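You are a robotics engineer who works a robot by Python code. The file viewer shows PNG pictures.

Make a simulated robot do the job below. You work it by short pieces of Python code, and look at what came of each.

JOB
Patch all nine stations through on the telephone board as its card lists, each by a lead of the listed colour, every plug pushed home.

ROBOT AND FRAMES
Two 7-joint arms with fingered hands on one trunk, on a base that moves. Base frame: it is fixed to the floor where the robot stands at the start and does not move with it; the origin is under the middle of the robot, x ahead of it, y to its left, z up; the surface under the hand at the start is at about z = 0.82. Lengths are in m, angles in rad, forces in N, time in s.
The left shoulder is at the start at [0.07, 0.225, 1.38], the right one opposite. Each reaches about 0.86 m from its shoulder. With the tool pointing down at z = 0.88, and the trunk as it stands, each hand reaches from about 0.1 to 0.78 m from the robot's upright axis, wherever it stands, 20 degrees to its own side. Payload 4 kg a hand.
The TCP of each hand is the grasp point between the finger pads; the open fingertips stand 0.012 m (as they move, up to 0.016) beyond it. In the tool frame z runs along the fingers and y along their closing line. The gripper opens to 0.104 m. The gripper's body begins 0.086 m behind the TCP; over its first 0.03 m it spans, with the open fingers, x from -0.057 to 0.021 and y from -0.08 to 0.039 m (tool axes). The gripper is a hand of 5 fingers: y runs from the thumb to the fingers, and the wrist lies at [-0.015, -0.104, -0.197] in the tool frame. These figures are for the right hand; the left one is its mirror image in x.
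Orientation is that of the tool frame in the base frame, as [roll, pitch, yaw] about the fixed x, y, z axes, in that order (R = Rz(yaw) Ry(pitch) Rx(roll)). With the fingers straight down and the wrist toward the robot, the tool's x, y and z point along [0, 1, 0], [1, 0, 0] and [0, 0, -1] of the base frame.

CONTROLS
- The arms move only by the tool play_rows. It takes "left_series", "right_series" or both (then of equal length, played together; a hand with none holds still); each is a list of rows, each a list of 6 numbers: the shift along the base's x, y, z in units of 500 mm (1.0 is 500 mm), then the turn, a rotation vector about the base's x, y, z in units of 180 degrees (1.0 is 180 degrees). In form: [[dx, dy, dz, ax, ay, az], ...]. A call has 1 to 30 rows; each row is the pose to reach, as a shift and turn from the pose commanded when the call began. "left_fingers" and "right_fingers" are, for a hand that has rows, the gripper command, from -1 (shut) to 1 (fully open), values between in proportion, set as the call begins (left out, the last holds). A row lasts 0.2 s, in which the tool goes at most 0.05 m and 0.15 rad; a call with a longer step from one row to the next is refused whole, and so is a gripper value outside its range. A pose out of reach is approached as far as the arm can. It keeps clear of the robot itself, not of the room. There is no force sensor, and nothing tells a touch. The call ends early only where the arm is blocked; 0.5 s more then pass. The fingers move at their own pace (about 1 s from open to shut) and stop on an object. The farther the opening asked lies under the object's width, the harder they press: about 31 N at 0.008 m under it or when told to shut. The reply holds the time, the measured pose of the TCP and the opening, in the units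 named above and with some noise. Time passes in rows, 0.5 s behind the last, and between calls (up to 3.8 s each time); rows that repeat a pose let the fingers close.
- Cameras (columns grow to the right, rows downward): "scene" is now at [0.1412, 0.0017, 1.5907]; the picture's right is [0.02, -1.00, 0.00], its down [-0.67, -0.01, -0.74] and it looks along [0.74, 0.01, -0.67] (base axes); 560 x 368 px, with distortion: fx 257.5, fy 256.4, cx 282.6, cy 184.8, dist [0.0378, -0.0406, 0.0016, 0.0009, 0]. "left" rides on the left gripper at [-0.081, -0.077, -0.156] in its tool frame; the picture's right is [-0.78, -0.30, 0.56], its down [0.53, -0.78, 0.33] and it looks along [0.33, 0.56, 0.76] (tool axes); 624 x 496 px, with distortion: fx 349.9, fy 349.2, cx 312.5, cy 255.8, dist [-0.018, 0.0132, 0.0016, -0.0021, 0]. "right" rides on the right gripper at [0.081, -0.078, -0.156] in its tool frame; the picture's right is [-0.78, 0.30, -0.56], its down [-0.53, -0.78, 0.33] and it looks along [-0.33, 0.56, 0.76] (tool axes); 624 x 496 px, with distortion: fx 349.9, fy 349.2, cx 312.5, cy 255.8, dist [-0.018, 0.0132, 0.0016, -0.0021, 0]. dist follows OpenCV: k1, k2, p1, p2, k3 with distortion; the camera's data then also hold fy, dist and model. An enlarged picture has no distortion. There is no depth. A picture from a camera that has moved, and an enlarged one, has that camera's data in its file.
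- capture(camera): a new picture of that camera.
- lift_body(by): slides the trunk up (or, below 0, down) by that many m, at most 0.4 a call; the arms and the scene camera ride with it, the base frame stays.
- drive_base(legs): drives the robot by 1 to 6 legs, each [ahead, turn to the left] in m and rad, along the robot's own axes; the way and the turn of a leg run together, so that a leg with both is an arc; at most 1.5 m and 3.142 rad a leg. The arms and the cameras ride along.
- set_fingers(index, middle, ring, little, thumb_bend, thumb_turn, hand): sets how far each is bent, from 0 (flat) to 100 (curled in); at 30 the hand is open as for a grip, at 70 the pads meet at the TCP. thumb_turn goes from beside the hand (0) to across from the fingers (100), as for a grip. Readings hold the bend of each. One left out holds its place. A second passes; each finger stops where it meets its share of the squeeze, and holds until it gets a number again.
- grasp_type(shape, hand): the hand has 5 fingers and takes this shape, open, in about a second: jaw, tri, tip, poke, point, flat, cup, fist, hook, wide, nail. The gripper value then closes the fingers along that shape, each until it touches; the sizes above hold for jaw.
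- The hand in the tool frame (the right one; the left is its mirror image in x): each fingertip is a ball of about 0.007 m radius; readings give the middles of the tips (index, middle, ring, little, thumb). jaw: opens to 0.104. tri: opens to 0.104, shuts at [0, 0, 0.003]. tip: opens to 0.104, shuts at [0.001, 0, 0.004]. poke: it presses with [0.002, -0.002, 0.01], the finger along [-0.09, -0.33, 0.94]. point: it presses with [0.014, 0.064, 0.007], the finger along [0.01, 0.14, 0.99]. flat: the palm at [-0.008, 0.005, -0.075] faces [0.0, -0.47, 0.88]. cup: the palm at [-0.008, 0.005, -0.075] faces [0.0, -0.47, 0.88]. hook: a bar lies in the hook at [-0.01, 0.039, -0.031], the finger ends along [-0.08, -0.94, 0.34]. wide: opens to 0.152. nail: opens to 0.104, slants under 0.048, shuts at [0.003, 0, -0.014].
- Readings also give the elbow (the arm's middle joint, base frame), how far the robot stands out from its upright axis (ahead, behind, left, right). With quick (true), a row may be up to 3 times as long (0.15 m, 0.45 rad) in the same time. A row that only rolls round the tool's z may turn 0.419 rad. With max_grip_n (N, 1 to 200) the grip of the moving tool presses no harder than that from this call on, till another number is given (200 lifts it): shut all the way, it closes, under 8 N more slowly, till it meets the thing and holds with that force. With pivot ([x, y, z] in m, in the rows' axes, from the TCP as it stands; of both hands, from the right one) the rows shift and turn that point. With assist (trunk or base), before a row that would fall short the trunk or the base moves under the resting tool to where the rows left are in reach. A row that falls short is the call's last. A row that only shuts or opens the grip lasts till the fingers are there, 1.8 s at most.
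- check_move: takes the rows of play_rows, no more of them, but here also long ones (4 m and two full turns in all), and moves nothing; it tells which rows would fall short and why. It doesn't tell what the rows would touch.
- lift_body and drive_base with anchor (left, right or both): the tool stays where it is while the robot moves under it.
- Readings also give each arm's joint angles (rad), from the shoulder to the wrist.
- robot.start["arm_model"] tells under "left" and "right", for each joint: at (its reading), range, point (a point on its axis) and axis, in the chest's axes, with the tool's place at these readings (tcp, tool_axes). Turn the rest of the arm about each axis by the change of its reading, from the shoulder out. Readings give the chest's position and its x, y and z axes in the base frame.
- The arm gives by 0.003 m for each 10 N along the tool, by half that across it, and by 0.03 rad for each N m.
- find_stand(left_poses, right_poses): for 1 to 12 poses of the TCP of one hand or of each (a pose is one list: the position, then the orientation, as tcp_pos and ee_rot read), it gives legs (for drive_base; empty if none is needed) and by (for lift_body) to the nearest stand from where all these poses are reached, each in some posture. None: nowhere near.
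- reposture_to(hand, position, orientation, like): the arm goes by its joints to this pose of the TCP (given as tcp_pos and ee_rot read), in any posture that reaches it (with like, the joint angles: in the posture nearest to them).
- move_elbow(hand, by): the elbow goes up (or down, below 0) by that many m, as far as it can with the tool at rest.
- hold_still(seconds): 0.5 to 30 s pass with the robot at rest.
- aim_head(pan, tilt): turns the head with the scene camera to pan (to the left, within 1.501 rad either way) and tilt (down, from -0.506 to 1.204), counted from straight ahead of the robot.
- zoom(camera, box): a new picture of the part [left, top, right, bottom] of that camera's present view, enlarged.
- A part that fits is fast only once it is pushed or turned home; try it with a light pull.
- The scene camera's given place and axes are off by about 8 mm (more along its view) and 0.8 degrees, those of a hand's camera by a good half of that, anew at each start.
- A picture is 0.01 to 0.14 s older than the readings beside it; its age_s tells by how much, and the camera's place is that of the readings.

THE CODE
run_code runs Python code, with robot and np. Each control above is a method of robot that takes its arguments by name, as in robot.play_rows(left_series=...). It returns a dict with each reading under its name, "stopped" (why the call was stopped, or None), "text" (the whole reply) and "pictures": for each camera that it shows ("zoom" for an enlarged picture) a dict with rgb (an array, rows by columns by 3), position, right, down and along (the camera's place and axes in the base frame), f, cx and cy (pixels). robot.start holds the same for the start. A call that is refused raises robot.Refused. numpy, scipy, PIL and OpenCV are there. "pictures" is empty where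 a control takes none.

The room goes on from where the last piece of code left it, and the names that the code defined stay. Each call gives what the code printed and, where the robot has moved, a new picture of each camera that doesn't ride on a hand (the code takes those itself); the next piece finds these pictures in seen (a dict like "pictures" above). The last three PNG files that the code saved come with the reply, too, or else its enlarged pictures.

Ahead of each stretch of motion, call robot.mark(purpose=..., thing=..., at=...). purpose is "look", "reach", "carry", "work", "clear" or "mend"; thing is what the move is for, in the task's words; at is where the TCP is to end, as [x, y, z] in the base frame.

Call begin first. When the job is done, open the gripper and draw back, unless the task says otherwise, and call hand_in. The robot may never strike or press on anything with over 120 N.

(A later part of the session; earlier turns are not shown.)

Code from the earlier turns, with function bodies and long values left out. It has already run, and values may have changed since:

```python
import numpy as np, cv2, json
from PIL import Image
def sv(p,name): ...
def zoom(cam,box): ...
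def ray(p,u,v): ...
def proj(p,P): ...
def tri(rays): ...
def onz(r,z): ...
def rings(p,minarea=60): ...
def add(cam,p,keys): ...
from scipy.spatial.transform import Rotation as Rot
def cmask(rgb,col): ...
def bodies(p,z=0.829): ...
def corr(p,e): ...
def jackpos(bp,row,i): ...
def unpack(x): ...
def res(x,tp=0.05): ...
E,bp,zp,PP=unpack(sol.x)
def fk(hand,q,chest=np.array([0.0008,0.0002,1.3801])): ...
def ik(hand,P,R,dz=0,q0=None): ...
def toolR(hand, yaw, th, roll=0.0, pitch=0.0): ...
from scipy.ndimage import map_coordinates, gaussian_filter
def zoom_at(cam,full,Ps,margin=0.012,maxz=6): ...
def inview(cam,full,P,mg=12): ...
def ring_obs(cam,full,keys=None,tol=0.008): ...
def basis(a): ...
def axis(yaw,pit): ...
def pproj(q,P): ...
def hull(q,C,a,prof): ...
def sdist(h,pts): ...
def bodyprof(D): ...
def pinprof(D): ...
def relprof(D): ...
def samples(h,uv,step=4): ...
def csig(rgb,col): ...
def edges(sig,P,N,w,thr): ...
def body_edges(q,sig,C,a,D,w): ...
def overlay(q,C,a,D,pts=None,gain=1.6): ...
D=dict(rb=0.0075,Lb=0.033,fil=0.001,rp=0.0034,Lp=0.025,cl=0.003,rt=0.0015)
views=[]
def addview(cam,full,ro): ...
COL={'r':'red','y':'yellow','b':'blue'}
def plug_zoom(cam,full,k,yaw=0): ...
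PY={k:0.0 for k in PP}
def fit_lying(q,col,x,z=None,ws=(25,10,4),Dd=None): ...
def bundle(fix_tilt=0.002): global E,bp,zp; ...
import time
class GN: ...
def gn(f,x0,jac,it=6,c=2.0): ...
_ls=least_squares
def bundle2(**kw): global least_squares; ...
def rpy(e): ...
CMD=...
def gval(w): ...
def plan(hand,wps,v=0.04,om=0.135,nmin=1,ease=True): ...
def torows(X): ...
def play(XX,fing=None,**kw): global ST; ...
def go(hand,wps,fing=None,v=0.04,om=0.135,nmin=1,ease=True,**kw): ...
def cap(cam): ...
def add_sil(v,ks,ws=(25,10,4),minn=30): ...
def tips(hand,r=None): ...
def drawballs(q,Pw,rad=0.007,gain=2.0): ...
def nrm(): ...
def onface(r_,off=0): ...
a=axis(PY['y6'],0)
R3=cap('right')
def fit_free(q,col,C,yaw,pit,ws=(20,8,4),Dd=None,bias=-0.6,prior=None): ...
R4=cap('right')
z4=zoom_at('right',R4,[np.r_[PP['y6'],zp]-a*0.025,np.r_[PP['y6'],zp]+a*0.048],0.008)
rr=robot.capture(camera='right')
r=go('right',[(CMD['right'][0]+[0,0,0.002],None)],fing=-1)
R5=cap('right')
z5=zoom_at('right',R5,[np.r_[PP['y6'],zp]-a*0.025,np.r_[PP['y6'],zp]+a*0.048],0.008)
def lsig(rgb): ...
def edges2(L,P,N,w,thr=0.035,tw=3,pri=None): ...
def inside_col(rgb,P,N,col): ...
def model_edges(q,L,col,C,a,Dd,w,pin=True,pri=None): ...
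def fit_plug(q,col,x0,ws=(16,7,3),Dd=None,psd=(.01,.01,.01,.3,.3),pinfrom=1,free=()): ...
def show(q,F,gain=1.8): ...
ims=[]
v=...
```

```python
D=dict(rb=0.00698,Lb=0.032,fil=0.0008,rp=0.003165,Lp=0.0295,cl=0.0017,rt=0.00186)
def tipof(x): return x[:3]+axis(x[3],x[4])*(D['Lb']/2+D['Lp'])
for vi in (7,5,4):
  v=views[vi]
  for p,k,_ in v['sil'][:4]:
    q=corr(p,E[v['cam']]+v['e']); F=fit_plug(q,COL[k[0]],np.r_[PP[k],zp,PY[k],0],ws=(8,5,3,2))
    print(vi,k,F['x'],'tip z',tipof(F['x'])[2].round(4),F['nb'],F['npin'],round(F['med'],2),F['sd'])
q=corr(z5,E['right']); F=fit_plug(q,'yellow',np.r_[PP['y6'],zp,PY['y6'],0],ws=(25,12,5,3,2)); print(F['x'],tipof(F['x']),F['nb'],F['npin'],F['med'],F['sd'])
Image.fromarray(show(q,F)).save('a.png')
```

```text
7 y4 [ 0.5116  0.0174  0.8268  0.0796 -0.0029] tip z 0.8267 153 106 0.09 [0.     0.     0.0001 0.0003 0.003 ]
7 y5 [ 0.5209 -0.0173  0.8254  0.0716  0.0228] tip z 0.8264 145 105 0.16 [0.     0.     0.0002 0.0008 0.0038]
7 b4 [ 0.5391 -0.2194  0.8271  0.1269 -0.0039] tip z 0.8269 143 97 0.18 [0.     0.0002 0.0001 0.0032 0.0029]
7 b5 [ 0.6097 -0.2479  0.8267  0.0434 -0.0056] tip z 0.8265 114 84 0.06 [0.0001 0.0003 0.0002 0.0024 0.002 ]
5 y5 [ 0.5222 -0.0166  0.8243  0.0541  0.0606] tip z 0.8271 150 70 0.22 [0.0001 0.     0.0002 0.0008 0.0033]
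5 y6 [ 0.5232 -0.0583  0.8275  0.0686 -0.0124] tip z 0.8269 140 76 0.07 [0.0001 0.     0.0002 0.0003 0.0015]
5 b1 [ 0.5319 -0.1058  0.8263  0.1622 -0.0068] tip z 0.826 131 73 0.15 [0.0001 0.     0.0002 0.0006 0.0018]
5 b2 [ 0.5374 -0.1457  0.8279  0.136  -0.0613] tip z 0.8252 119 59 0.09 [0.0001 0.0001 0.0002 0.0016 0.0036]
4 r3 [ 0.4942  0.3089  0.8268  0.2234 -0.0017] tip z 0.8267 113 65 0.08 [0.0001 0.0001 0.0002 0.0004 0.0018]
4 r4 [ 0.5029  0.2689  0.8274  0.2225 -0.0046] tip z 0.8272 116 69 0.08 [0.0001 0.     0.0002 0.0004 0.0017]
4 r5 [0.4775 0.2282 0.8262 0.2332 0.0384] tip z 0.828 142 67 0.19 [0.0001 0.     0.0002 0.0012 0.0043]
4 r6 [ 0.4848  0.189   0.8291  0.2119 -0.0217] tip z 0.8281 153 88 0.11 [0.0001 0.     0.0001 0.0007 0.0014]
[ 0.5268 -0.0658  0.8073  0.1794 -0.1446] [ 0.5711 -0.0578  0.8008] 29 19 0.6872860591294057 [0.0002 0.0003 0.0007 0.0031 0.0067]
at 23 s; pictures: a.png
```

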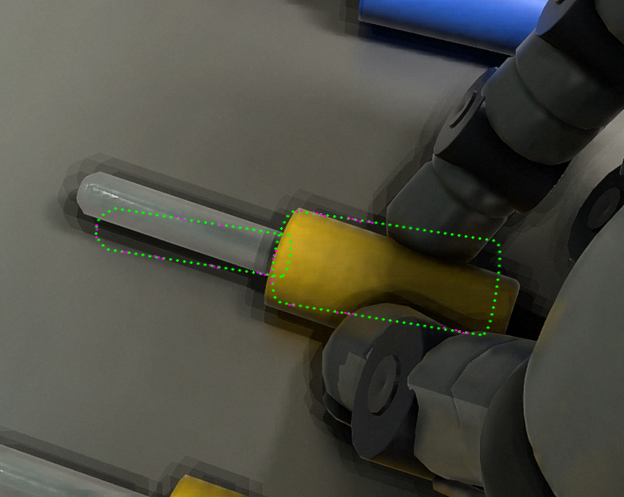

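```python
def contour(q,C,a,step=5):
    hb,uvb=hull(q,C,a,bodyprof(D)); hp,uvp=hull(q,C,a,pinprof(D))
    P1,N1=samples(hb,uvb,step); P2,N2=samples(hp,uvp,step); k=sdist(hb,P2)>3
    return np.r_[P1,P2[k]],np.r_[N1,N2[k]],len(P1)
def coarse(q,col,x,rng=40,arng=0.2):
    L=lsig(q['rgb']); gy,gx=np.gradient(L,axis=(0,1)); H,W=L.shape[:2]
    nb=12; maps=[]
    for b in range(nb):
        t=b*np.pi/nb; g=np.linalg.norm(gx*np.cos(t)+gy*np.sin(t),axis=-1); g2=np.linalg.norm(-gx*np.sin(t)+gy*np.cos(t),axis=-1)
        m=np.clip(g-g2-0.02,0,0.25); maps.append(gaussian_filter(cv2.dilate(m.astype(np.float32),np.ones((3,3),np.uint8)),1.0))
    maps=np.array(maps); im=q['rgb'].astype(np.float32); r,g,b=im[...,0],im[...,1],im[...,2]; s=r+g+b+6
    cm={'red':(r-np.maximum(g,b))/s>0.16,'yellow':((r+g)/2-b)/s>0.25,'blue':(b-r)/s>0.12}[col].astype(np.float32)
    C=x[:3]; a=axis(x[3],x[4]); P,N,n1=contour(q,C,a); c=pproj(q,C)
    Pin=P[:n1]-N[:n1]*9; best=(-1,)
    d=np.arange(-rng,rng+1,2); DX,DY=np.meshgrid(d,d); DX=DX.ravel();DY=DY.ravel()
    for ph in np.arange(-arng,arng+1e-6,0.01):
        Rm=np.array([[np.cos(ph),-np.sin(ph)],[np.sin(ph),np.cos(ph)]])
        P_=np.round((P-c)@Rm.T+c).astype(int); I_=np.round((Pin-c)@Rm.T+c).astype(int); bi=np.round((np.arctan2(N[:,1],N[:,0])+ph)/(np.pi/nb)).astype(int)%nb
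        sc=maps[bi[None],np.clip(P_[None,:,1]+DY[:,None],0,H-1),np.clip(P_[None,:,0]+DX[:,None],0,W-1)].mean(1)
        sc=sc+0.1*cm[np.clip(I_[None,:,1]+DY[:,None],0,H-1),np.clip(I_[None,:,0]+DX[:,None],0,W-1)].mean(1)
        j=sc.argmax()
        if sc[j]>best[0]: best=(sc[j],DX[j],DY[j],ph,Rm)
    _,dx,dy,ph,Rm=best; T=tipof(x); c2=c+[dx,dy]; t2=(pproj(q,T)-c)@Rm.T+c2
    C2=onz(ray(q,*c2),C[2]); T2=onz(ray(q,*t2),T[2]); dd=T2-C2
    return np.r_[C2,np.arctan2(dd[1],dd[0]),x[4]]
def fit_plug(q,col,x0,ws=(6,4,3,2),psd=(.01,.01,.01,.3,.3),xp=None,rng=40,arng=0.2,sig=0.8):
    L=lsig(q['rgb']); x=np.array(x0,float); xp=x.copy() if xp is None else np.array(xp); ps=np.array(psd)
    if rng: x=coarse(q,col,x,rng,arng)
    for w in ws:
        eb,ep=model_edges(q,L,col,x[:3],axis(x[3],x[4]),D,w)
        def f(x):
            a=axis(x[3],x[4]); return np.r_[sdist(hull(q,x[:3],a,bodyprof(D))[0],eb),sdist(hull(q,x[:3],a,pinprof(D))[0],ep) if len(ep) else []]
        for c in (max(w/2.5,.6),max(w/4,.6),max(w/6,.6),max(w/6,.6)):
            r=f(x); J=np.stack([(f(x+np.eye(5)[i]*h)-r)/h for i,h in enumerate((1e-6,)*3+(1e-5,)*2)],1)
            wt=1/(1+(r/c)**2)**2/sig**2; Hs=J.T@(J*wt[:,None])+np.diag(1/ps**2)
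            x=x-np.linalg.solve(Hs,J.T@(wt*r)+(x-xp)/ps**2)
    r=f(x); good=np.abs(r)<1.0
    return dict(x=x,D=D,pts=np.r_[eb,ep][good],nb=int(good[:len(eb)].sum()),npin=int(good[len(eb):].sum()),med=float(np.median(np.abs(r))),sd=np.sqrt(np.diag(np.linalg.inv(Hs))),eb=eb[good[:len(eb)]],ep=ep[good[len(eb):]])
def pr(F,tag=''): print(tag,F['x'],'tip',tipof(F['x']),F['nb'],F['npin'],round(F['med'],2))
for vi in (7,5,4):
  v=views[vi]
  for p,k,_ in v['sil'][:4]:
    q=corr(p,E[v['cam']]+v['e']); F=fit_plug(q,COL[k[0]],np.r_[PP[k],zp,PY[k],0],rng=10,arng=.03); pr(F,k)
for zz in (z4,z5):
    q=corr(zz,E['right']); F=fit_plug(q,'yellow',np.r_[PP['y6'],zp,PY['y6'],0]); pr(F); print(F['sd'])
Image.fromarray(show(q,F)).save('a.png')
```

```text
y4 [ 0.5116  0.0174  0.8269  0.0796 -0.0052] tip [0.5569 0.0211 0.8267] 153 106 0.07
y5 [ 0.5209 -0.0174  0.8247  0.0742  0.0367] tip [ 0.5662 -0.0141  0.8264] 136 105 0.08
b4 [ 0.539  -0.2193  0.8271  0.1254 -0.0052] tip [ 0.5842 -0.2136  0.8269] 142 97 0.18
b5 [ 0.6097 -0.248   0.8267  0.0435 -0.0055] tip [ 0.6551 -0.246   0.8264] 113 84 0.06
y5 [ 0.5226 -0.0165  0.8241  0.0673  0.0011] tip [ 0.568  -0.0135  0.8242] 136 82 0.1
y6 [ 0.5232 -0.0583  0.8275  0.0686 -0.0122] tip [ 0.5686 -0.0552  0.8269] 140 76 0.06
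b1 [ 0.532  -0.1059  0.8262  0.162  -0.0069] tip [ 0.5769 -0.0985  0.8259] 124 73 0.13
b2 [ 0.5373 -0.1458  0.8277  0.1606 -0.0057] tip [ 0.5822 -0.1385  0.8275] 106 74 0.03
r3 [ 0.4942  0.3089  0.8268  0.2235 -0.0015] tip [0.5386 0.319  0.8268] 109 65 0.07
r4 [ 0.5029  0.2689  0.8275  0.2225 -0.0048] tip [0.5473 0.279  0.8272] 112 69 0.08
r5 [ 0.4774  0.2282  0.8263  0.2234 -0.0007] tip [0.5218 0.2383 0.8263] 123 79 0.14
r6 [ 0.4848  0.189   0.8291  0.2118 -0.022 ] tip [0.5293 0.1986 0.8281] 151 88 0.11
 [ 0.5233 -0.0564  0.826   0.0627 -0.0106] tip [ 0.5687 -0.0535  0.8255] 139 107 0.1
[0.0001 0.0001 0.0002 0.0016 0.0036]
 [ 0.5229 -0.0558  0.824   0.0699  0.0062] tip [ 0.5683 -0.0526  0.8243] 88 109 0.24
[0.0001 0.0002 0.0004 0.0025 0.005 ]
at 23 s; pictures: a.png
```

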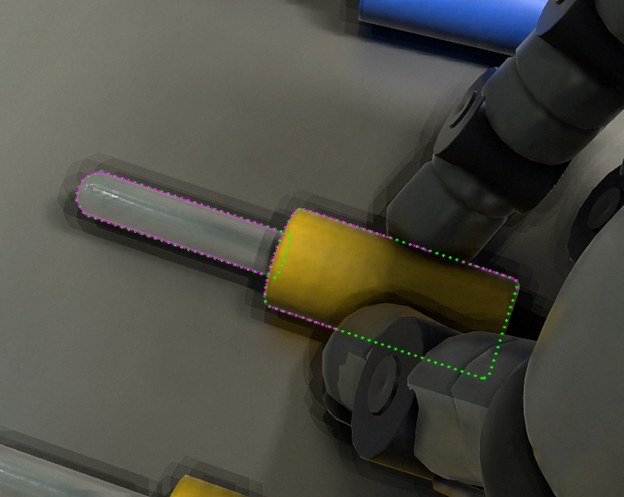

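```python
LT=D['Lb']/2+D['Lp']
def locate(cam,full,ro,tsd=0.001,rsd=0.001):
    def f(e): return np.r_[np.ravel([(pproj(corr(p,E[cam]+e),jackpos(bp,*k))-uv)/0.5 for p,k,uv in ro]),e[:3]/tsd,e[3:]/rsd]
    s=_ls(f,np.zeros(6),x_scale=1e-3,loss='soft_l1'); return s.x,s.fun[:-6]*0.5
def frame(q): return np.stack([q['right'],q['down'],q['along']],1)
HOLD={}
def sethold(hand,q,x): HOLD[hand]=(frame(q).T@(x[:3]-q['position']),frame(q).T@axis(x[3],x[4]))
def heldx(hand,q):
    c,a=HOLD[hand]; a=frame(q)@a; return np.r_[q['position']+frame(q)@c,np.arctan2(a[1],a[0]),np.arcsin(a[2])]
def align(a,b):
    v=np.cross(a,b); s=np.linalg.norm(v); return np.eye(3) if s<1e-9 else Rot.from_rotvec(v/s*np.arctan2(s,a@b)).as_matrix()
def pose_for(hand,x,tip,a,extraR=None,base=None):
    P,R=base or CMD[hand]; dR=align(axis(x[3],x[4]),a)
    if extraR is not None: dR=extraR@dR
    return tip+dR@(P-tipof(x)),dR@R
sethold('right',q,F['x']); xg=F['x'].copy(); xg[2]+=0.001
J=jackpos(bp,'B',7); n=nrm()
Pt,Rt=pose_for('right',xg,J-n*0.010,n)
robot.mark(purpose='carry',thing='yellow plug to LINE 7',at=Pt.tolist())
P0=CMD['right'][0]
r=go('right',[(P0+[0.003,0,0.018],None),(Pt-n*0.02+[0,0,-0.004],Rt),(Pt,Rt)],v=0.02); print(tips('right')[[0,4]])
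def look_held(hand,col,jack,near=None,name='a.png',rng=30,psd=(.003,.003,.003,.1,.1)):
    full=cap(hand); i=jack[1]
    ro=ring_obs(hand,full,[(r_,j) for r_ in 'TB' for j in range(max(1,i-2),min(9,i+2)+1)],tol=0.005)
    e,rs=locate(hand,full,ro) if ro else (np.zeros(6),np.zeros(1))
    print('rings',[k for _,k,_ in ro],'e',e,'res',np.abs(rs).max().round(1))
    qf=corr(full,E[hand]+e); x0=heldx(hand,qf); a=axis(x0[3],x0[4])
    z=zoom_at(hand,full,[x0[:3]-a*0.018,tipof(x0)+a*0.012],0.008); q=corr(z,E[hand]+e)
    F=fit_plug(q,col,x0,psd=psd,rng=rng); pr(F,'held'); print(' change in hand',(F['x']-x0))
    J=jackpos(bp,*jack); n=nrm(); t=np.array([-n[1],n[0],0]); d=tipof(F['x'])-J
    print(' tip-jack mm: along %.1f left %.1f up %.1f | yaw err %.3f pitch %.3f'%(d@n*1e3,d@t*1e3,d[2]*1e3,F['x'][3]-bp[3],F['x'][4]))
    im=show(q,F); u=pproj(q,J); cv2.drawMarker(im,(int(round(u[0])),int(round(u[1]))),(0,255,255),cv2.MARKER_CROSS,10,1)
    Image.fromarray(im).save(name); sethold(hand,q,F['x'])
    return dict(F=F,q=q,full=full,ro=ro,e=e)
LK=look_held('right','yellow',('B',7)); sv(LK['full'],'b.png')
```

```text
right rows 8 tcp [0.6126, -0.083, 0.8865] err mm [ 1.2  1.4 -1.6] rot [ 0.002  0.002 -0.001] w 0.0086 q [ 0.59 -0.03 -0.78  1.3  -0.43 -1.76  2.26]
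["right joints allow a turn about the tool's z of: [0.873, -6.283]"]
[[ 0.0006  0.0094  0.0037]
 [ 0.0007 -0.012   0.0027]]
rings [('T', 6), ('T', 7), ('T', 8), ('T', 9), ('B', 6), ('B', 7), ('B', 8), ('B', 9)] e [ 0.0003 -0.     -0.0007  0.     -0.0005 -0.001 ] res 0.5
held [ 0.6172 -0.0843  0.8756  0.1485  0.0411] tip [ 0.6622 -0.0776  0.8775] 67 97 0.16
 change in hand [ 0.0004 -0.0016 -0.0038  0.0475  0.0398]
 tip-jack mm: along -8.8 left -0.5 up -1.9 | yaw err 0.043 pitch 0.041
at 25 s; pictures: scene, a.png, b.png
```

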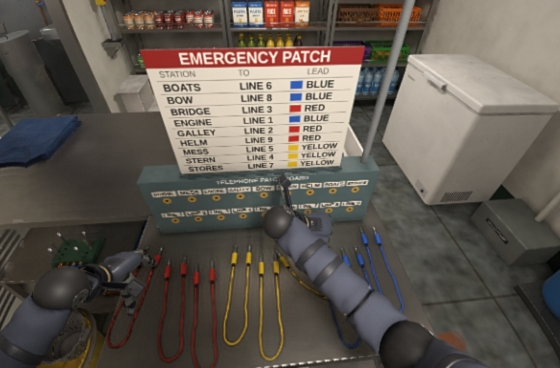

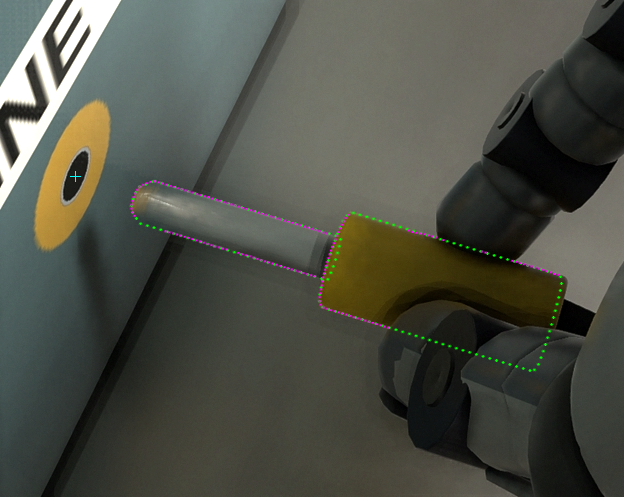

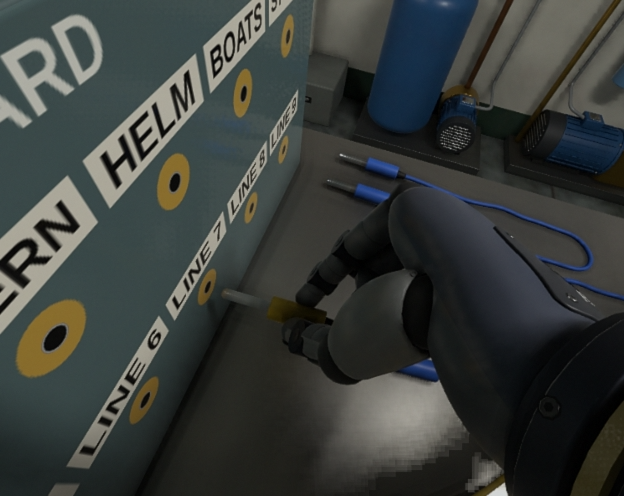

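```python
def canon(z,f=3000,c=(-0.10,0.14),size=(1100,600)):
    # resample a zoom onto fixed camera-frame coordinates
    xs,ys=np.meshgrid(np.arange(size[0]),np.arange(size[1]))
    u=((xs-size[0]/2)/f+c[0])*z['f']+z['cx']; v=((ys-size[1]/2)/f+c[1])*z['f']+z['cy']
    return cv2.remap(z['rgb'],u.astype(np.float32),v.astype(np.float32),cv2.INTER_CUBIC)
A=canon(z5);B=canon(LK['q'])
g=lambda im: np.clip(255*(im.mean(-1)/255*2.5)**0.7,0,255).astype(np.uint8)
Image.fromarray(np.stack([g(A),g(B),g(B)],-1)).save('a.png')
Image.fromarray(np.clip(np.vstack([A,B])*2.2,0,255).astype(np.uint8)).save('b.png')
q=LK['q']; x=LK['F']['x']
for pit in (-0.04,-0.02,0,0.02,0.04,0.06):
    F=fit_plug(q,'yellow',np.r_[x[:3],x[3]+0.45*(pit-x[4]),pit],psd=(.01,.01,.01,.3,1e-4),rng=6,arng=0.02); pr(F,pit)
print(z5['f'],q['f'])
```

```text
-0.04 [ 0.6169 -0.0842  0.876   0.1115 -0.04  ] tip [ 0.6621 -0.0791  0.8742] 76 86 0.09
-0.02 [ 0.617  -0.0842  0.8759  0.1206 -0.02  ] tip [ 0.6621 -0.0787  0.875 ] 75 86 0.08
0 [ 0.6171 -0.0843  0.8758  0.1297  0.    ] tip [ 0.6622 -0.0784  0.8758] 72 88 0.1
0.02 [ 0.6172 -0.0844  0.8754  0.1389  0.02  ] tip [ 0.6622 -0.0781  0.8764] 73 87 0.14
0.04 [ 0.6172 -0.0843  0.8756  0.1481  0.04  ] tip [ 0.6622 -0.0776  0.8774] 68 97 0.17
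0.06 [ 0.6176 -0.0849  0.8742  0.1554  0.06  ] tip [ 0.6624 -0.0778  0.8769] 78 99 0.15
1470.9 1442.3
at 25 s; pictures: a.png, b.png
```

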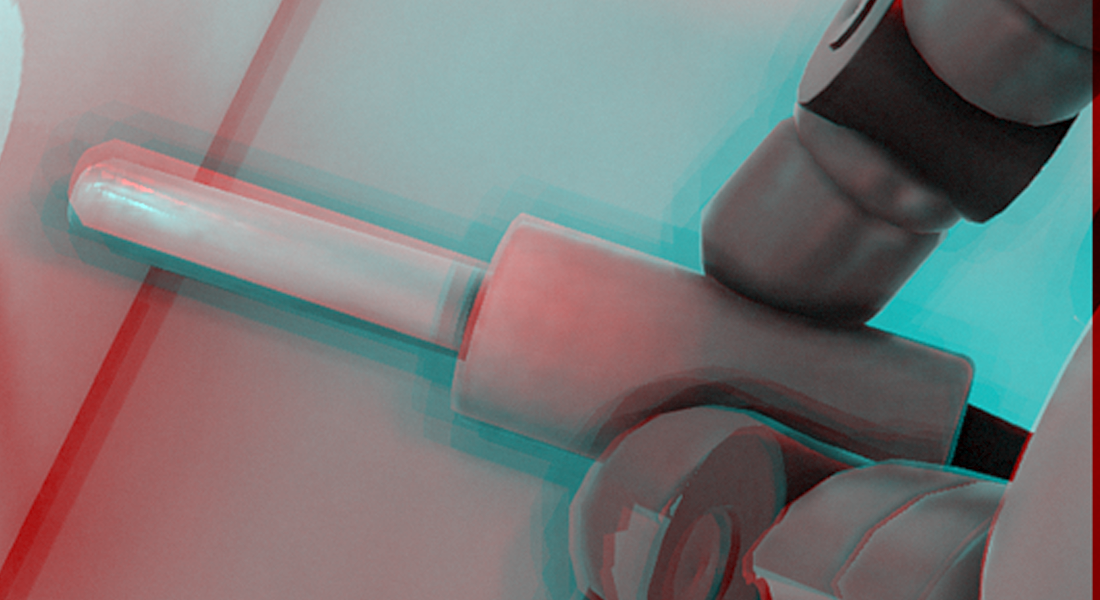

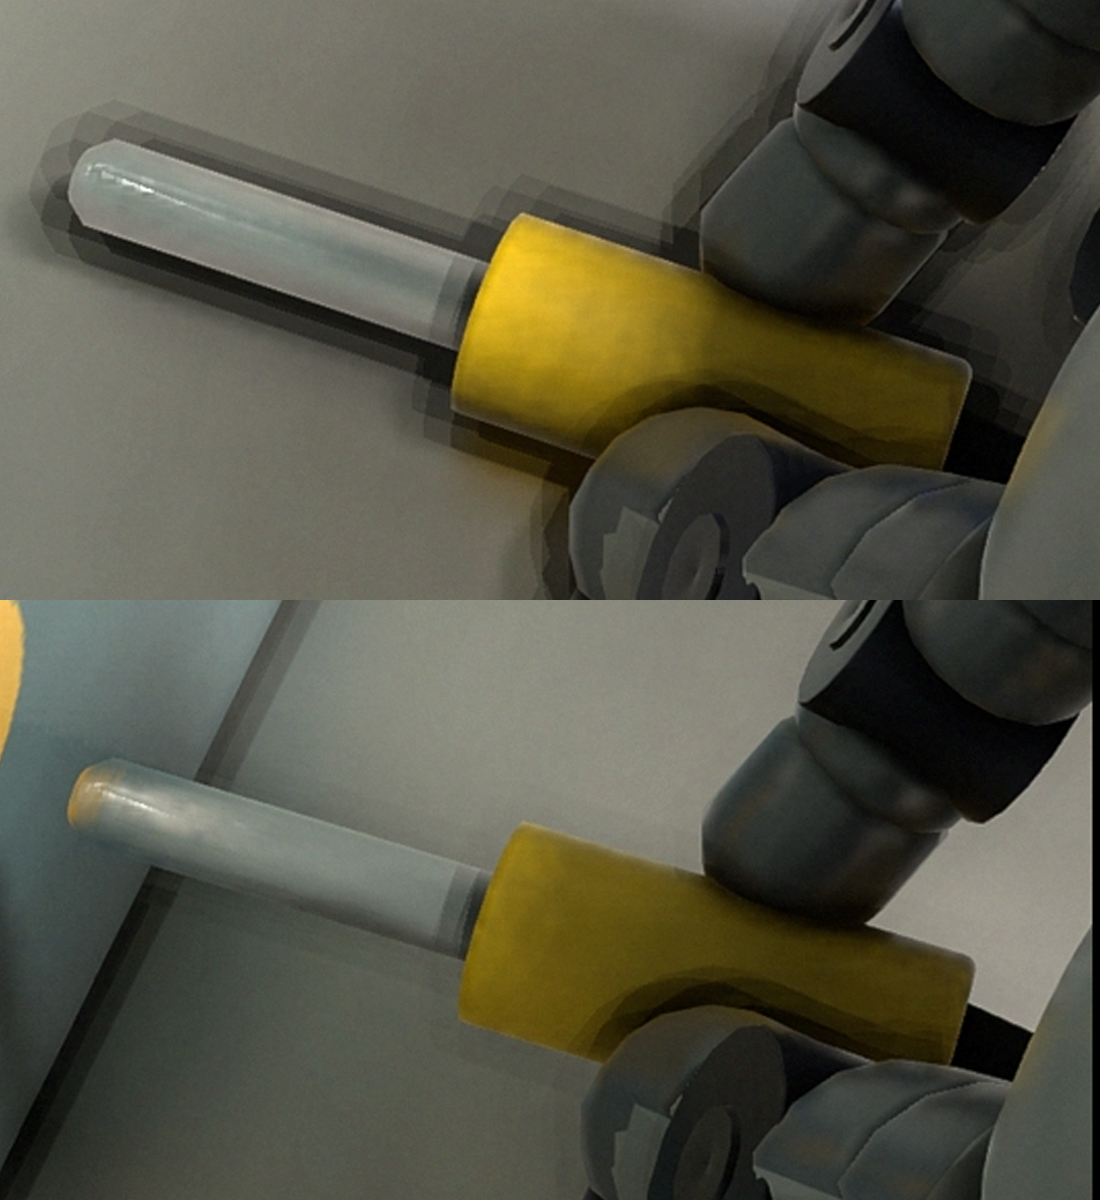

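```python
def fit_multi(qs,col,x0,psd=(.004,.004,.004,.15,.15),xp=None,ws=(5,4,3,2.5),sig=0.6,fixpit=None):
    Ls=[lsig(q['rgb']) for q in qs]; x=np.r_[x0,D['rb'],D['rp']]; xp=np.r_[x0 if xp is None else xp,D['rb'],D['rp']]; ps=np.r_[psd,5e-5,3e-5]
    hs=(1e-6,)*3+(1e-5,)*2+(1e-6,)*2
    for w in ws:
        dd={**D,'rb':x[5],'rp':x[6]}; a=axis(x[3],x[4]); EB=[];W=[];PART=[]
        for q,L in zip(qs,Ls):
            eb,ep=model_edges(q,L,col,x[:3],a,dd,w); EB.append((eb,ep))
            c=pproj(q,x[:3]); d=pproj(q,x[:3]+a*0.01)-c; d/=np.linalg.norm(d)
            for pts,pf,nm in ((eb,bodyprof(dd),0),(ep,pinprof(dd),1)):
                if len(pts)==0: continue
                h=hull(q,x[:3],a,pf)[0]; N=h.equations[(pts@h.equations[:,:2].T+h.equations[:,2]).argmax(1),:2]; nd=N@d
                PART+=list(np.where(np.abs(nd)<0.3,0,np.where(nd>0,1,2))+3*nm)
        PART=np.array(PART)
        def f(x):
            dd={**D,'rb':x[5],'rp':x[6]}; a=axis(x[3],x[4]); r=[]
            for q,(eb,ep) in zip(qs,EB):
                if len(eb): r.append(sdist(hull(q,x[:3],a,bodyprof(dd))[0],eb))
                if len(ep): r.append(sdist(hull(q,x[:3],a,pinprof(dd))[0],ep))
            return np.concatenate(r)
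        w0=np.where(PART%3==0,0.3,1.0)
        for c in (w,w/2,w/3,max(w/4,.7)):
            r=f(x); J=np.stack([(f(x+np.eye(7)[i]*h)-r)/h for i,h in enumerate(hs)],1)
            wt=w0/(1+(r/c)**2)**2/sig**2; Hs=J.T@(J*wt[:,None])+np.diag(1/ps**2)
            x=x-np.linalg.solve(Hs,J.T@(wt*r)+(x-xp)/ps**2)
    r=f(x); good=np.abs(r)<1.2
    parts={nm:(int((good&(PART==i)).sum()),int((PART==i).sum()),float(np.median(r[PART==i]).round(2)) if (PART==i).any() else None) for i,nm in enumerate(('side','front','rear','pin','tip'))}
    return dict(x=x[:5],D={**D,'rb':x[5],'rp':x[6]},pts=np.r_[EB[0][0],EB[0][1]],nb=int((good&(PART<3)).sum()),npin=int((good&(PART>=3)).sum()),med=float(np.median(np.abs(r))),parts=parts,sd=np.sqrt(np.diag(np.linalg.inv(Hs))))
def sharp(hand,full,x,e):
    a=axis(x[3],x[4])
    return [corr(zoom_at(hand,full,x[:3]+a*s,0.005),E[hand]+e) for s in (0.025,0.004)]
qs=sharp('right',LK['full'],x,LK['e'])
for pit in (-0.02,0.06):
    F=fit_multi(qs,'yellow',np.r_[x[:3],x[3]+0.45*(pit-x[4]),pit],xp=x); pr(F); print(F['parts'],F['D']['rb'],F['D']['rp'],F['sd'])
Image.fromarray(np.hstack([overlay(q_,F['x'][:3],axis(*F['x'][3:5]),F['D'],np.r_[model_edges(q_,lsig(q_['rgb']),'yellow',F['x'][:3],axis(*F['x'][3:5]),F['D'],3)]) for q_ in qs])).save('a.png')
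for vi in (7,):
  v=views[vi]
  for p,k,_ in v['sil'][:4]:
    q_=corr(p,E[v['cam']]+v['e']); F_=fit_multi([q_],COL[k[0]],np.r_[PP[k],zp,PY[k],0]); pr(F_,k); print(F_['parts'])
for zz in (z4,z5):
    q_=corr(zz,E['right']); F_=fit_plug(q_,'yellow',np.r_[PP['y6'],zp,PY['y6'],0]); F_=fit_multi([q_],'yellow',F_['x']); pr(F_); print(F_['parts'])
```

```text
[ 0.6172 -0.0844  0.8753  0.132   0.0096] tip [ 0.6623 -0.0784  0.8757] 209 222 0.13
{'side': (133, 148, 0.02), 'front': (76, 76, 0.06), 'rear': (0, 0, None), 'pin': (217, 217, -0.0), 'tip': (5, 6, 0.17)} 0.006986584876142222 0.0031525597511302935 [0.0001 0.0002 0.0005 0.0023 0.0051 0.     0.    ]
 [ 0.6162 -0.0825  0.8798  0.1268 -0.0043] tip [ 0.6613 -0.0768  0.8796] 216 235 0.14
{'side': (138, 151, -0.14), 'front': (73, 78, 0.05), 'rear': (5, 5, 0.3), 'pin': (218, 218, -0.04), 'tip': (17, 18, 0.01)} 0.006855308174232065 0.003089531463106137 [0.     0.0001 0.0002 0.0011 0.0022 0.     0.    ]
y4 [0.5116 0.0174 0.8266 0.0798 0.    ] tip [0.5569 0.0211 0.8266] 150 106 0.03
{'side': (100, 106, 0.0), 'front': (27, 30, 0.18), 'rear': (23, 28, 0.1), 'pin': (90, 90, 0.02), 'tip': (16, 16, -0.08)}
y5 [ 0.5207 -0.017   0.8268  0.0671 -0.0008] tip [ 0.5661 -0.014   0.8267] 160 105 0.04
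{'side': (106, 106, -0.03), 'front': (25, 28, 0.47), 'rear': (29, 29, 0.06), 'pin': (90, 90, -0.03), 'tip': (15, 15, -0.2)}
b4 [ 0.5391 -0.2197  0.8268  0.1331  0.0019] tip [ 0.5842 -0.2137  0.8268] 143 97 0.05
{'side': (96, 96, 0.01), 'front': (23, 25, 0.03), 'rear': (24, 24, 0.09), 'pin': (84, 84, -0.04), 'tip': (13, 13, -0.1)}
b5 [ 0.6095 -0.2475  0.8271  0.0413 -0.0077] tip [ 0.6549 -0.2456  0.8267] 114 84 0.08
{'side': (87, 88, -0.02), 'front': (20, 24, -0.07), 'rear': (7, 7, 0.19), 'pin': (72, 72, -0.03), 'tip': (12, 12, 0.02)}
 [ 0.5234 -0.0566  0.8255  0.0646 -0.0064] tip [ 0.5688 -0.0536  0.8252] 142 107 0.04
{'side': (108, 108, -0.0), 'front': (28, 28, 0.17), 'rear': (6, 6, -0.01), 'pin': (92, 92, 0.02), 'tip': (15, 15, -0.01)}
 [ 0.5227 -0.0556  0.8246  0.0675  0.0024] tip [ 0.5681 -0.0525  0.8247] 90 109 0.11
{'side': (61, 63, -0.03), 'front': (27, 28, 0.17), 'rear': (2, 4, 0.96), 'pin': (94, 94, -0.09), 'tip': (15, 15, -0.07)}
at 25 s; pictures: a.png
```

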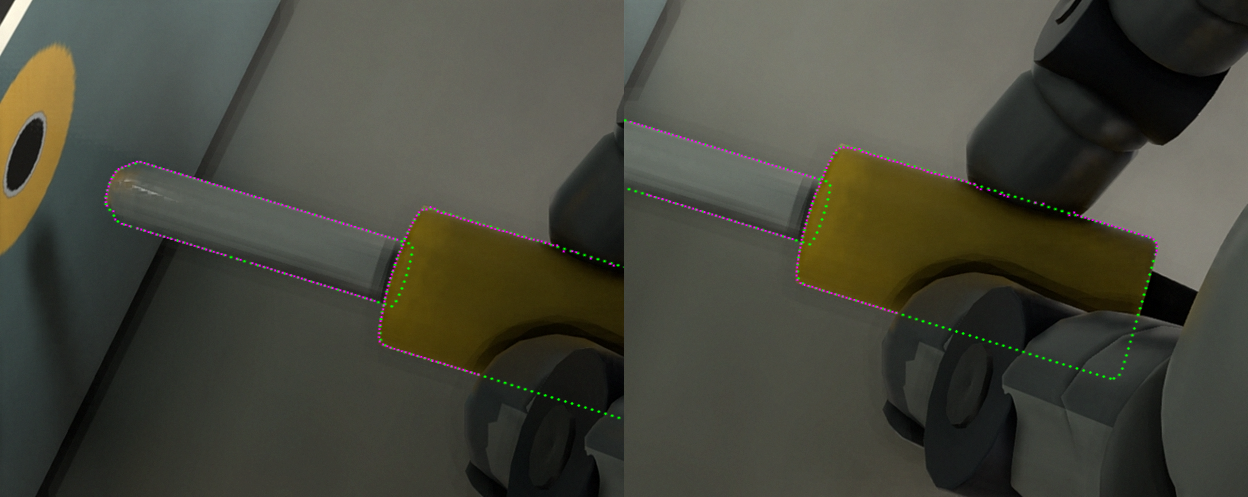

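```python
D.update(rb=0.00694,rp=0.00314)
def model_edges(q,L,col,C,a,Dd,w,pin=True,pri=None):
    hb,uvb=hull(q,C,a,bodyprof(Dd)); hp,uvp=hull(q,C,a,pinprof(Dd)); s=(q['position']-C)@a
    P,N=samples(hb,uvb,3); keep=np.ones(len(P),bool)
    if s< -Dd['Lb']/2-.008: keep&=sdist(hull(q,C,a,relprof(Dd))[0],P)>1
    if s> Dd['Lb']/2-.004: keep&=sdist(hp,P)>4
    P,N=P[keep],N[keep]; eb,ok=edges2(L,P,N,w,pri=pri); eb=eb[inside_col(q['rgb'],eb,N[ok],col)]
    P,N=samples(hp,uvp,3); d=pproj(q,C+a*0.03)-pproj(q,C); d/=np.linalg.norm(d)
    keep=(sdist(hb,P)>6)&(N@d>-0.5); ep,_=edges2(L,P[keep],N[keep],w,thr=0.02,pri=pri)
    return eb,ep
def kD(k): return {**D,'rb':0.007*k,'rp':0.003175*k,'rt':0.00187*k}
def fit1(qs,Ls,col,x0,xp,psd,ws=(7,4,2.5),sig=0.6):
    x=np.r_[x0,0.99]; xp=np.r_[xp,0.99]; ps=np.r_[psd,0.012]; hs=(1e-6,)*3+(1e-5,)*2+(1e-4,)
    for w in ws:
        dd=kD(x[5]); a=axis(x[3],x[4]); EB=[];PART=[]
        for q,L in zip(qs,Ls):
            eb,ep=model_edges(q,L,col,x[:3],a,dd,w); EB.append((eb,ep))
            c=pproj(q,x[:3]); d=pproj(q,x[:3]+a*0.01)-c; d/=np.linalg.norm(d)
            for pts,pf,nm in ((eb,bodyprof(dd),0),(ep,pinprof(dd),1)):
                if len(pts)==0: continue
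                h=hull(q,x[:3],a,pf)[0]; N=h.equations[(pts@h.equations[:,:2].T+h.equations[:,2]).argmax(1),:2]; nd=N@d
                PART+=list(np.where(np.abs(nd)<0.3,0,np.where(nd>0,1,2))+3*nm)
        PART=np.array(PART)
        def f(x):
            dd=kD(x[5]); a=axis(x[3],x[4]); r=[]
            for q,(eb,ep) in zip(qs,EB):
                if len(eb): r.append(sdist(hull(q,x[:3],a,bodyprof(dd))[0],eb))
                if len(ep): r.append(sdist(hull(q,x[:3],a,pinprof(dd))[0],ep))
            return np.concatenate(r)
        w0=np.array([0.25,0.5,1,0.25,1.5,0.1])[PART]
        for c in (w,w/2,max(w/4,.8)):
            r=f(x); J=np.stack([(f(x+np.eye(6)[i]*h)-r)/h for i,h in enumerate(hs)],1)
            wt=w0/(1+(r/c)**2)**2/sig**2; Hs=J.T@(J*wt[:,None])+np.diag(1/ps**2)
            x=x-np.linalg.solve(Hs,J.T@(wt*r)+(x-xp)/ps**2)
    r=f(x); good=np.abs(r)<1.0
    parts={nm:(int((good&(PART==i)).sum()),int((PART==i).sum())) for i,nm in enumerate(('side','front','rear','pin','tip'))}
    return dict(x=x[:5],k=x[5],D=kD(x[5]),pts=np.r_[EB[0][0],EB[0][1]],nb=int((good&(PART<3)).sum()),npin=int((good&(PART>=3)).sum()),med=float(np.median(np.abs(r))),parts=parts,score=float((w0*np.exp(-r**2/0.8)).sum()),sd=np.sqrt(np.diag(np.linalg.inv(Hs))))
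def fit_multi(qs,col,x0,xp=None,psd=(.004,.004,.004,.15,.15),starts=(-.003,0,.003),verbose=False):
    Ls=[lsig(q['rgb']) for q in qs]; out=[]; d=x0[:3]-qs[0]['position']; d/=np.linalg.norm(d)
    for s in starts:
        F=fit1(qs,Ls,col,np.r_[x0[:3]+d*s,x0[3:]],x0 if xp is None else xp,psd); out.append(F)
        if verbose: pr(F,s); print('   k',round(F['k'],4),F['parts'],round(F['score'],1))
    return max(out,key=lambda F:F['score'])
t=time.time(); F=fit_multi(qs,'yellow',x,verbose=True); print(time.time()-t,F['sd'])
v=views[7]
for p,k,_ in v['sil'][:4]:
    q_=corr(p,E[v['cam']]+v['e']); F_=fit_multi([q_],COL[k[0]],np.r_[PP[k],zp,PY[k],0]); pr(F_,k); print(F_['k'],F_['parts'])
for zz in (z4,z5):
    q_=corr(zz,E['right']); F_=fit_plug(q_,'yellow',np.r_[PP['y6'],zp,PY['y6'],0]); F_=fit_multi([q_],'yellow',F_['x']); pr(F_); print(F_['k'],F_['parts'])
print(jackpos(bp,'B',7))
```

```text
-0.003 [ 0.616  -0.0822  0.8806  0.1238 -0.0094] tip [ 0.6611 -0.0766  0.8801] 289 312 0.18
   k 0.9714 {'side': (175, 194), 'front': (88, 103), 'rear': (26, 28), 'pin': (289, 289), 'tip': (23, 24)} 189.5
0 [ 0.616  -0.0822  0.8805  0.1241 -0.009 ] tip [ 0.6612 -0.0766  0.8801] 292 313 0.19
   k 0.9716 {'side': (178, 194), 'front': (88, 103), 'rear': (26, 28), 'pin': (289, 289), 'tip': (24, 25)} 190.2
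0.003 [ 0.616  -0.0823  0.8804  0.1247 -0.0077] tip [ 0.6612 -0.0766  0.88  ] 289 312 0.18
   k 0.9725 {'side': (172, 194), 'front': (89, 104), 'rear': (28, 28), 'pin': (288, 288), 'tip': (24, 25)} 189.2
1.9203917980194092 [0.     0.0001 0.0001 0.001  0.0019 0.0014]
y4 [0.5116 0.0174 0.8264 0.08   0.0022] tip [0.5569 0.0211 0.8265] 199 141 0.04
1.0004138512716207 {'side': (133, 142), 'front': (36, 40), 'rear': (30, 39), 'pin': (120, 120), 'tip': (21, 21)}
y5 [ 0.5207 -0.017   0.8267  0.0672 -0.0001] tip [ 0.5661 -0.014   0.8267] 213 140 0.02
0.9874597104672003 {'side': (143, 143), 'front': (32, 37), 'rear': (38, 38), 'pin': (120, 120), 'tip': (20, 20)}
b4 [ 0.5391 -0.2197  0.8268  0.1314  0.0002] tip [ 0.5842 -0.2138  0.8268] 190 129 0.17
0.9991690235954245 {'side': (130, 130), 'front': (29, 33), 'rear': (31, 31), 'pin': (112, 112), 'tip': (17, 17)}
b5 [ 0.6092 -0.2469  0.8275  0.0382 -0.0103] tip [ 0.6547 -0.2452  0.8271] 154 111 0.08
0.992488004244033 {'side': (116, 117), 'front': (27, 32), 'rear': (11, 11), 'pin': (94, 94), 'tip': (17, 17)}
 [ 0.5234 -0.0566  0.8253  0.0654 -0.0047] tip [ 0.5688 -0.0537  0.8251] 212 143 0.04
1.0020824442744907 {'side': (143, 143), 'front': (33, 38), 'rear': (36, 36), 'pin': (124, 124), 'tip': (19, 19)}
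 [ 0.5225 -0.0551  0.8257  0.0623 -0.0086] tip [ 0.5679 -0.0522  0.8254] 133 144 0.22
0.9893329719102824 {'side': (84, 88), 'front': (29, 37), 'rear': (20, 20), 'pin': (124, 124), 'tip': (20, 20)}
[ 0.6709 -0.0762  0.8794]
at 25 s; pictures: none, as the robot has not moved
```

```python
def look_held(hand,col,jack,name='a.png',rng=30,arng=0.2,psd=(.004,.004,.004,.15,.15),inserted=False):
    full=cap(hand); i=jack[1]
    ro=ring_obs(hand,full,[(r_,j) for r_ in 'TB' for j in range(max(1,i-2),min(9,i+2)+1) if (r_,j) not in FILLED and not(inserted and (r_,j)==jack)],tol=0.005)
    e,rs=locate(hand,full,ro) if ro else (np.zeros(6),np.zeros(1))
    print('rings',[k[0]+str(k[1]) for _,k,_ in ro],'e',e,'res',np.abs(rs).max().round(1))
    qf=corr(full,E[hand]+e); x0=heldx(hand,qf); a=axis(x0[3],x0[4])
    z=zoom_at(hand,full,[x0[:3]-a*0.018,tipof(x0)+a*0.012],0.008); q=corr(z,E[hand]+e)
    x1=coarse(q,col,x0,rng,arng); F=fit_multi(sharp(hand,full,x1,e),col,x1,xp=x0,psd=psd)
    pr(F,'held'); print(' k %.3f'%F['k'],F['parts'],'change in hand',(F['x']-x0))
    J=jackpos(bp,*jack); n=nrm(); t=np.array([-n[1],n[0],0]); d=tipof(F['x'])-J
    print(' tip-jack mm: along %.1f left %.1f up %.1f | yaw err %.3f pitch %.3f'%(d@n*1e3,d@t*1e3,d[2]*1e3,F['x'][3]-bp[3],F['x'][4]))
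    im=overlay(q,F['x'][:3],axis(*F['x'][3:5]),F['D'],None,1.8); u=pproj(q,J); cv2.drawMarker(im,(int(round(u[0])),int(round(u[1]))),(0,255,255),cv2.MARKER_CROSS,10,1)
    Image.fromarray(im).save(name); sethold(hand,q,F['x'])
    return dict(F=F,q=q,full=full,ro=ro,e=e)
FILLED=set()
sethold('right',qs[0],F['x'])
J=jackpos(bp,'B',7); n=nrm()
Pa,Ra=pose_for('right',F['x'],J-n*0.003,n)
robot.mark(purpose='work',thing='yellow plug into LINE 7',at=(Pa+n*0.033).tolist())
r=go('right',[(Pa,Ra),(Pa+n*0.008,Ra)],v=0.004,ease=False)
LK=look_held('right','yellow',('B',7),inserted=True,rng=12,arng=0.08)
```

```text
right rows 4 tcp [0.6273, -0.0832, 0.8856] err mm [ 1.4 -0.7 -1.3] rot [-0.001  0.003  0.003] w 0.0086 q [ 0.66 -0.03 -0.83  1.22 -0.36 -1.74  2.32]
["right joints allow a turn about the tool's z of: [1.047, -6.283]"]
rings ['T6', 'T7', 'T8', 'T9', 'B6', 'B8', 'B9'] e [ 0.0004 -0.0015 -0.001  -0.0012 -0.0007 -0.0005] res 0.5
held [ 0.6307 -0.0811  0.879   0.1339  0.036 ] tip [ 0.6758 -0.0751  0.8806] 279 253 0.24
 k 0.970 {'side': (153, 207), 'front': (101, 102), 'rear': (25, 28), 'pin': (246, 257), 'tip': (7, 10)} change in hand [ 0.0002 -0.     -0.0002  0.0253  0.0372]
 tip-jack mm: along 5.0 left 0.6 up 1.2 | yaw err 0.029 pitch 0.036
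at 26 s; pictures: scene, a.png
```

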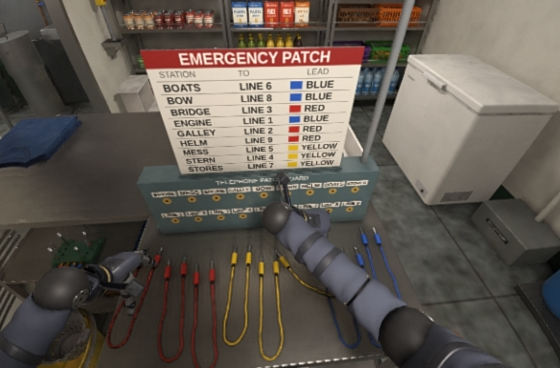

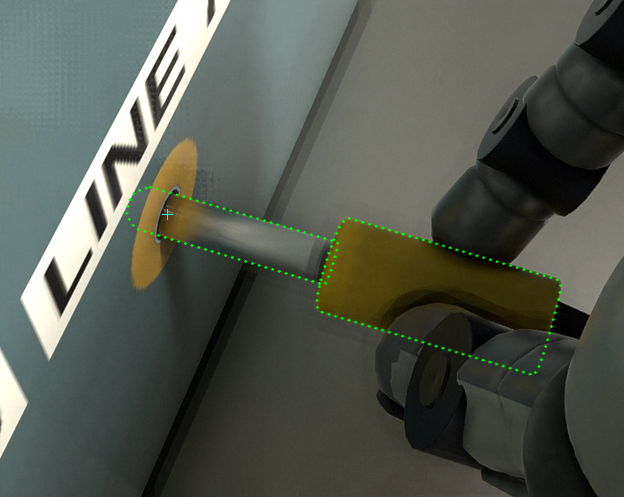

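```python
PLANE=[None]
_me=model_edges
def model_edges(q,L,col,C,a,Dd,w,pin=True,pri=None):
    eb,ep=_me(q,L,col,C,a,Dd,w,pin,pri)
    n=nrm(); s=((bp[:3]-C)@n)/(a@n)
    if s<Dd['Lb']/2+Dd['Lp']+0.001 and len(ep):
        u=pproj(q,C+a*(s-0.003)); d=u-pproj(q,C); d/=np.linalg.norm(d); ep=ep[(ep-u)@d<0]
    return eb,ep
P0=CMD['right'][0]; tl=np.array([-n[1],n[0],0])
r=go('right',[(P0+n*0.0265+tl*0.0005+[0,0,0.0005],None)],v=0.006); print(tips('right')[[0,4]])
LK=look_held('right','yellow',('B',7),inserted=True,rng=20,arng=0.08); sv(LK['full'],'b.png')
```

```text
right rows 6 tcp [0.6491, -0.0798, 0.8857] err mm [-3.1 -0.6 -1.7] rot [-0.     0.008  0.001] w 0.0054 q [ 0.77 -0.02 -0.92  1.09 -0.23 -1.7   2.39]
["right joints allow a turn about the tool's z of: [1.047, -6.283]"]
[[ 0.0006  0.0094  0.0037]
 [-0.0001 -0.0108  0.0021]]
rings ['T6', 'T7', 'T8', 'T9', 'B6', 'B8', 'B9'] e [ 0.0002  0.0003 -0.0005 -0.0025 -0.0003  0.0017] res 0.3
held [ 0.6508 -0.0789  0.8795  0.1371  0.0381] tip [ 0.6959 -0.0726  0.8812] 275 2 0.21
 k 0.977 {'side': (156, 177), 'front': (97, 103), 'rear': (22, 22), 'pin': (2, 4), 'tip': (0, 0)} change in hand [-0.0014 -0.0008 -0.0006  0.0049  0.0067]
 tip-jack mm: along 25.2 left 0.9 up 1.8 | yaw err 0.032 pitch 0.038
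at 28 s; pictures: scene, a.png, b.png
```

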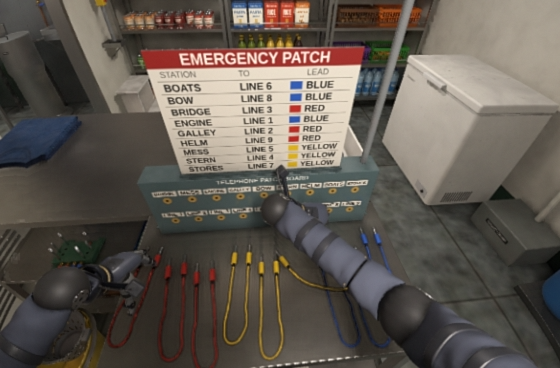

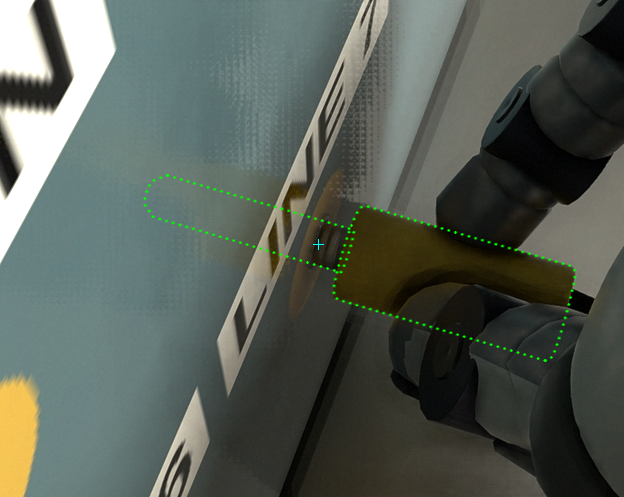

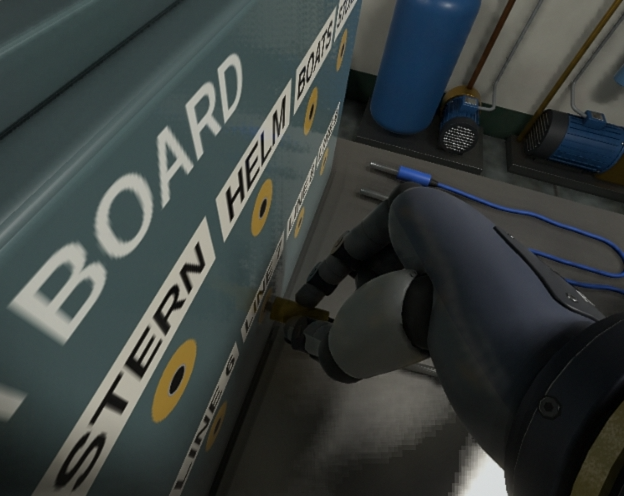

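```python
P0=CMD['right'][0]
r=go('right',[(P0+n*0.003,None)],v=0.003); print(tips('right')[[0,4]])
LK=look_held('right','yellow',('B',7),inserted=True,rng=20,arng=0.08)
z=zoom_at('right',LK['full'],J-n*0.012,0.005); Image.fromarray(np.clip(z['rgb']*2.5,0,255).astype(np.uint8)).save('b.png')
```

```text
right rows 2 tcp [0.651, -0.0795, 0.8868] err mm [-4.2 -0.6 -0.6] rot [ 0.     0.004 -0.003] w 0.0053 q [ 0.77 -0.03 -0.92  1.07 -0.23 -1.7   2.39]
["right joints allow a turn about the tool's z of: [1.047, -6.283]"]
[[ 0.0006  0.0094  0.0037]
 [-0.0001 -0.0108  0.0021]]
rings ['T6', 'T7', 'T8', 'T9', 'B8'] e [ 0.0013 -0.0008  0.0004 -0.0003 -0.0012 -0.    ] res 0.3
held [ 0.654  -0.0785  0.8795  0.1344  0.0353] tip [ 0.6991 -0.0724  0.8811] 268 0 0.18
 k 0.978 {'side': (152, 168), 'front': (96, 100), 'rear': (20, 21), 'pin': (0, 0), 'tip': (0, 0)} change in hand [-0.     -0.     -0.     -0.0004 -0.0058]
 tip-jack mm: along 28.4 left 0.9 up 1.7 | yaw err 0.029 pitch 0.035
at 29 s; pictures: scene, a.png, b.png
```

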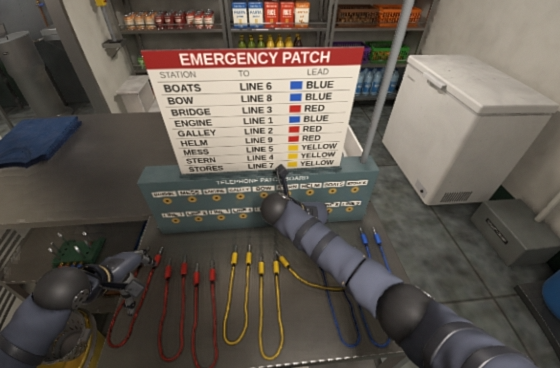

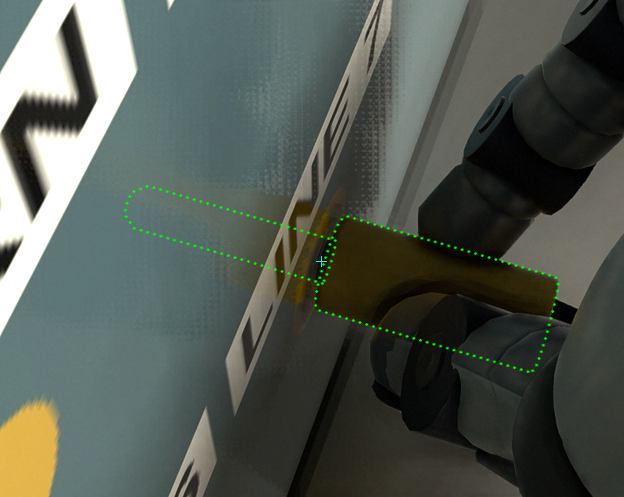

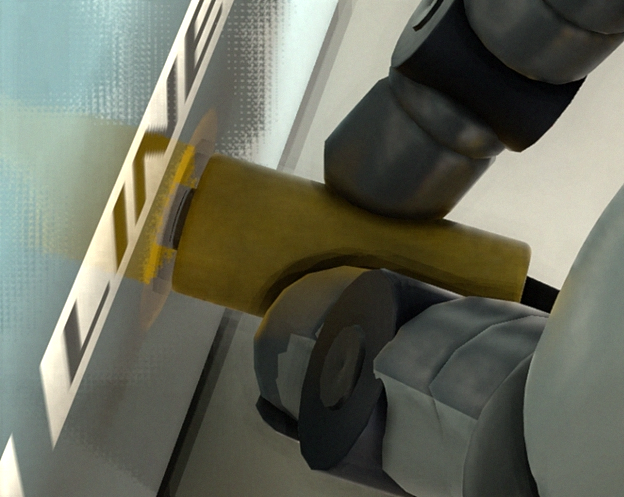

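```python
P0=CMD['right'][0]
r=go('right',[(P0+n*0.0035,None)],v=0.004); print(tips('right')[[0,4]])
LK=look_held('right','yellow',('B',7),inserted=True,rng=20,arng=0.08)
z=zoom_at('right',LK['full'],J-n*0.012,0.005); Image.fromarray(np.clip(z['rgb']*2.5,0,255).astype(np.uint8)).save('b.png')
```

```text
right rows 1 tcp [0.6541, -0.0797, 0.8865] err mm [-4.6 -1.1 -0.9] rot [-0.002  0.004 -0.003] w 0.0054 q [ 0.79 -0.03 -0.95  1.05 -0.2  -1.69  2.4 ]
["right joints allow a turn about the tool's z of: [1.047, -6.283]"]
[[ 0.0006  0.0094  0.0037]
 [-0.0001 -0.0108  0.0021]]
rings ['T6', 'T7', 'T8', 'T9', 'B8'] e [ 0.0002 -0.002  -0.001   0.001  -0.0006 -0.0004] res 0.2
held [ 0.6555 -0.0783  0.8795  0.1357  0.0336] tip [ 0.7005 -0.0722  0.881 ] 275 0 0.2
 k 0.978 {'side': (155, 167), 'front': (98, 104), 'rear': (22, 22), 'pin': (0, 0), 'tip': (0, 0)} change in hand [-0.0004 -0.0002 -0.0004  0.0018 -0.0012]
 tip-jack mm: along 29.9 left 0.9 up 1.6 | yaw err 0.031 pitch 0.034
at 29 s; pictures: scene, a.png, b.png
```

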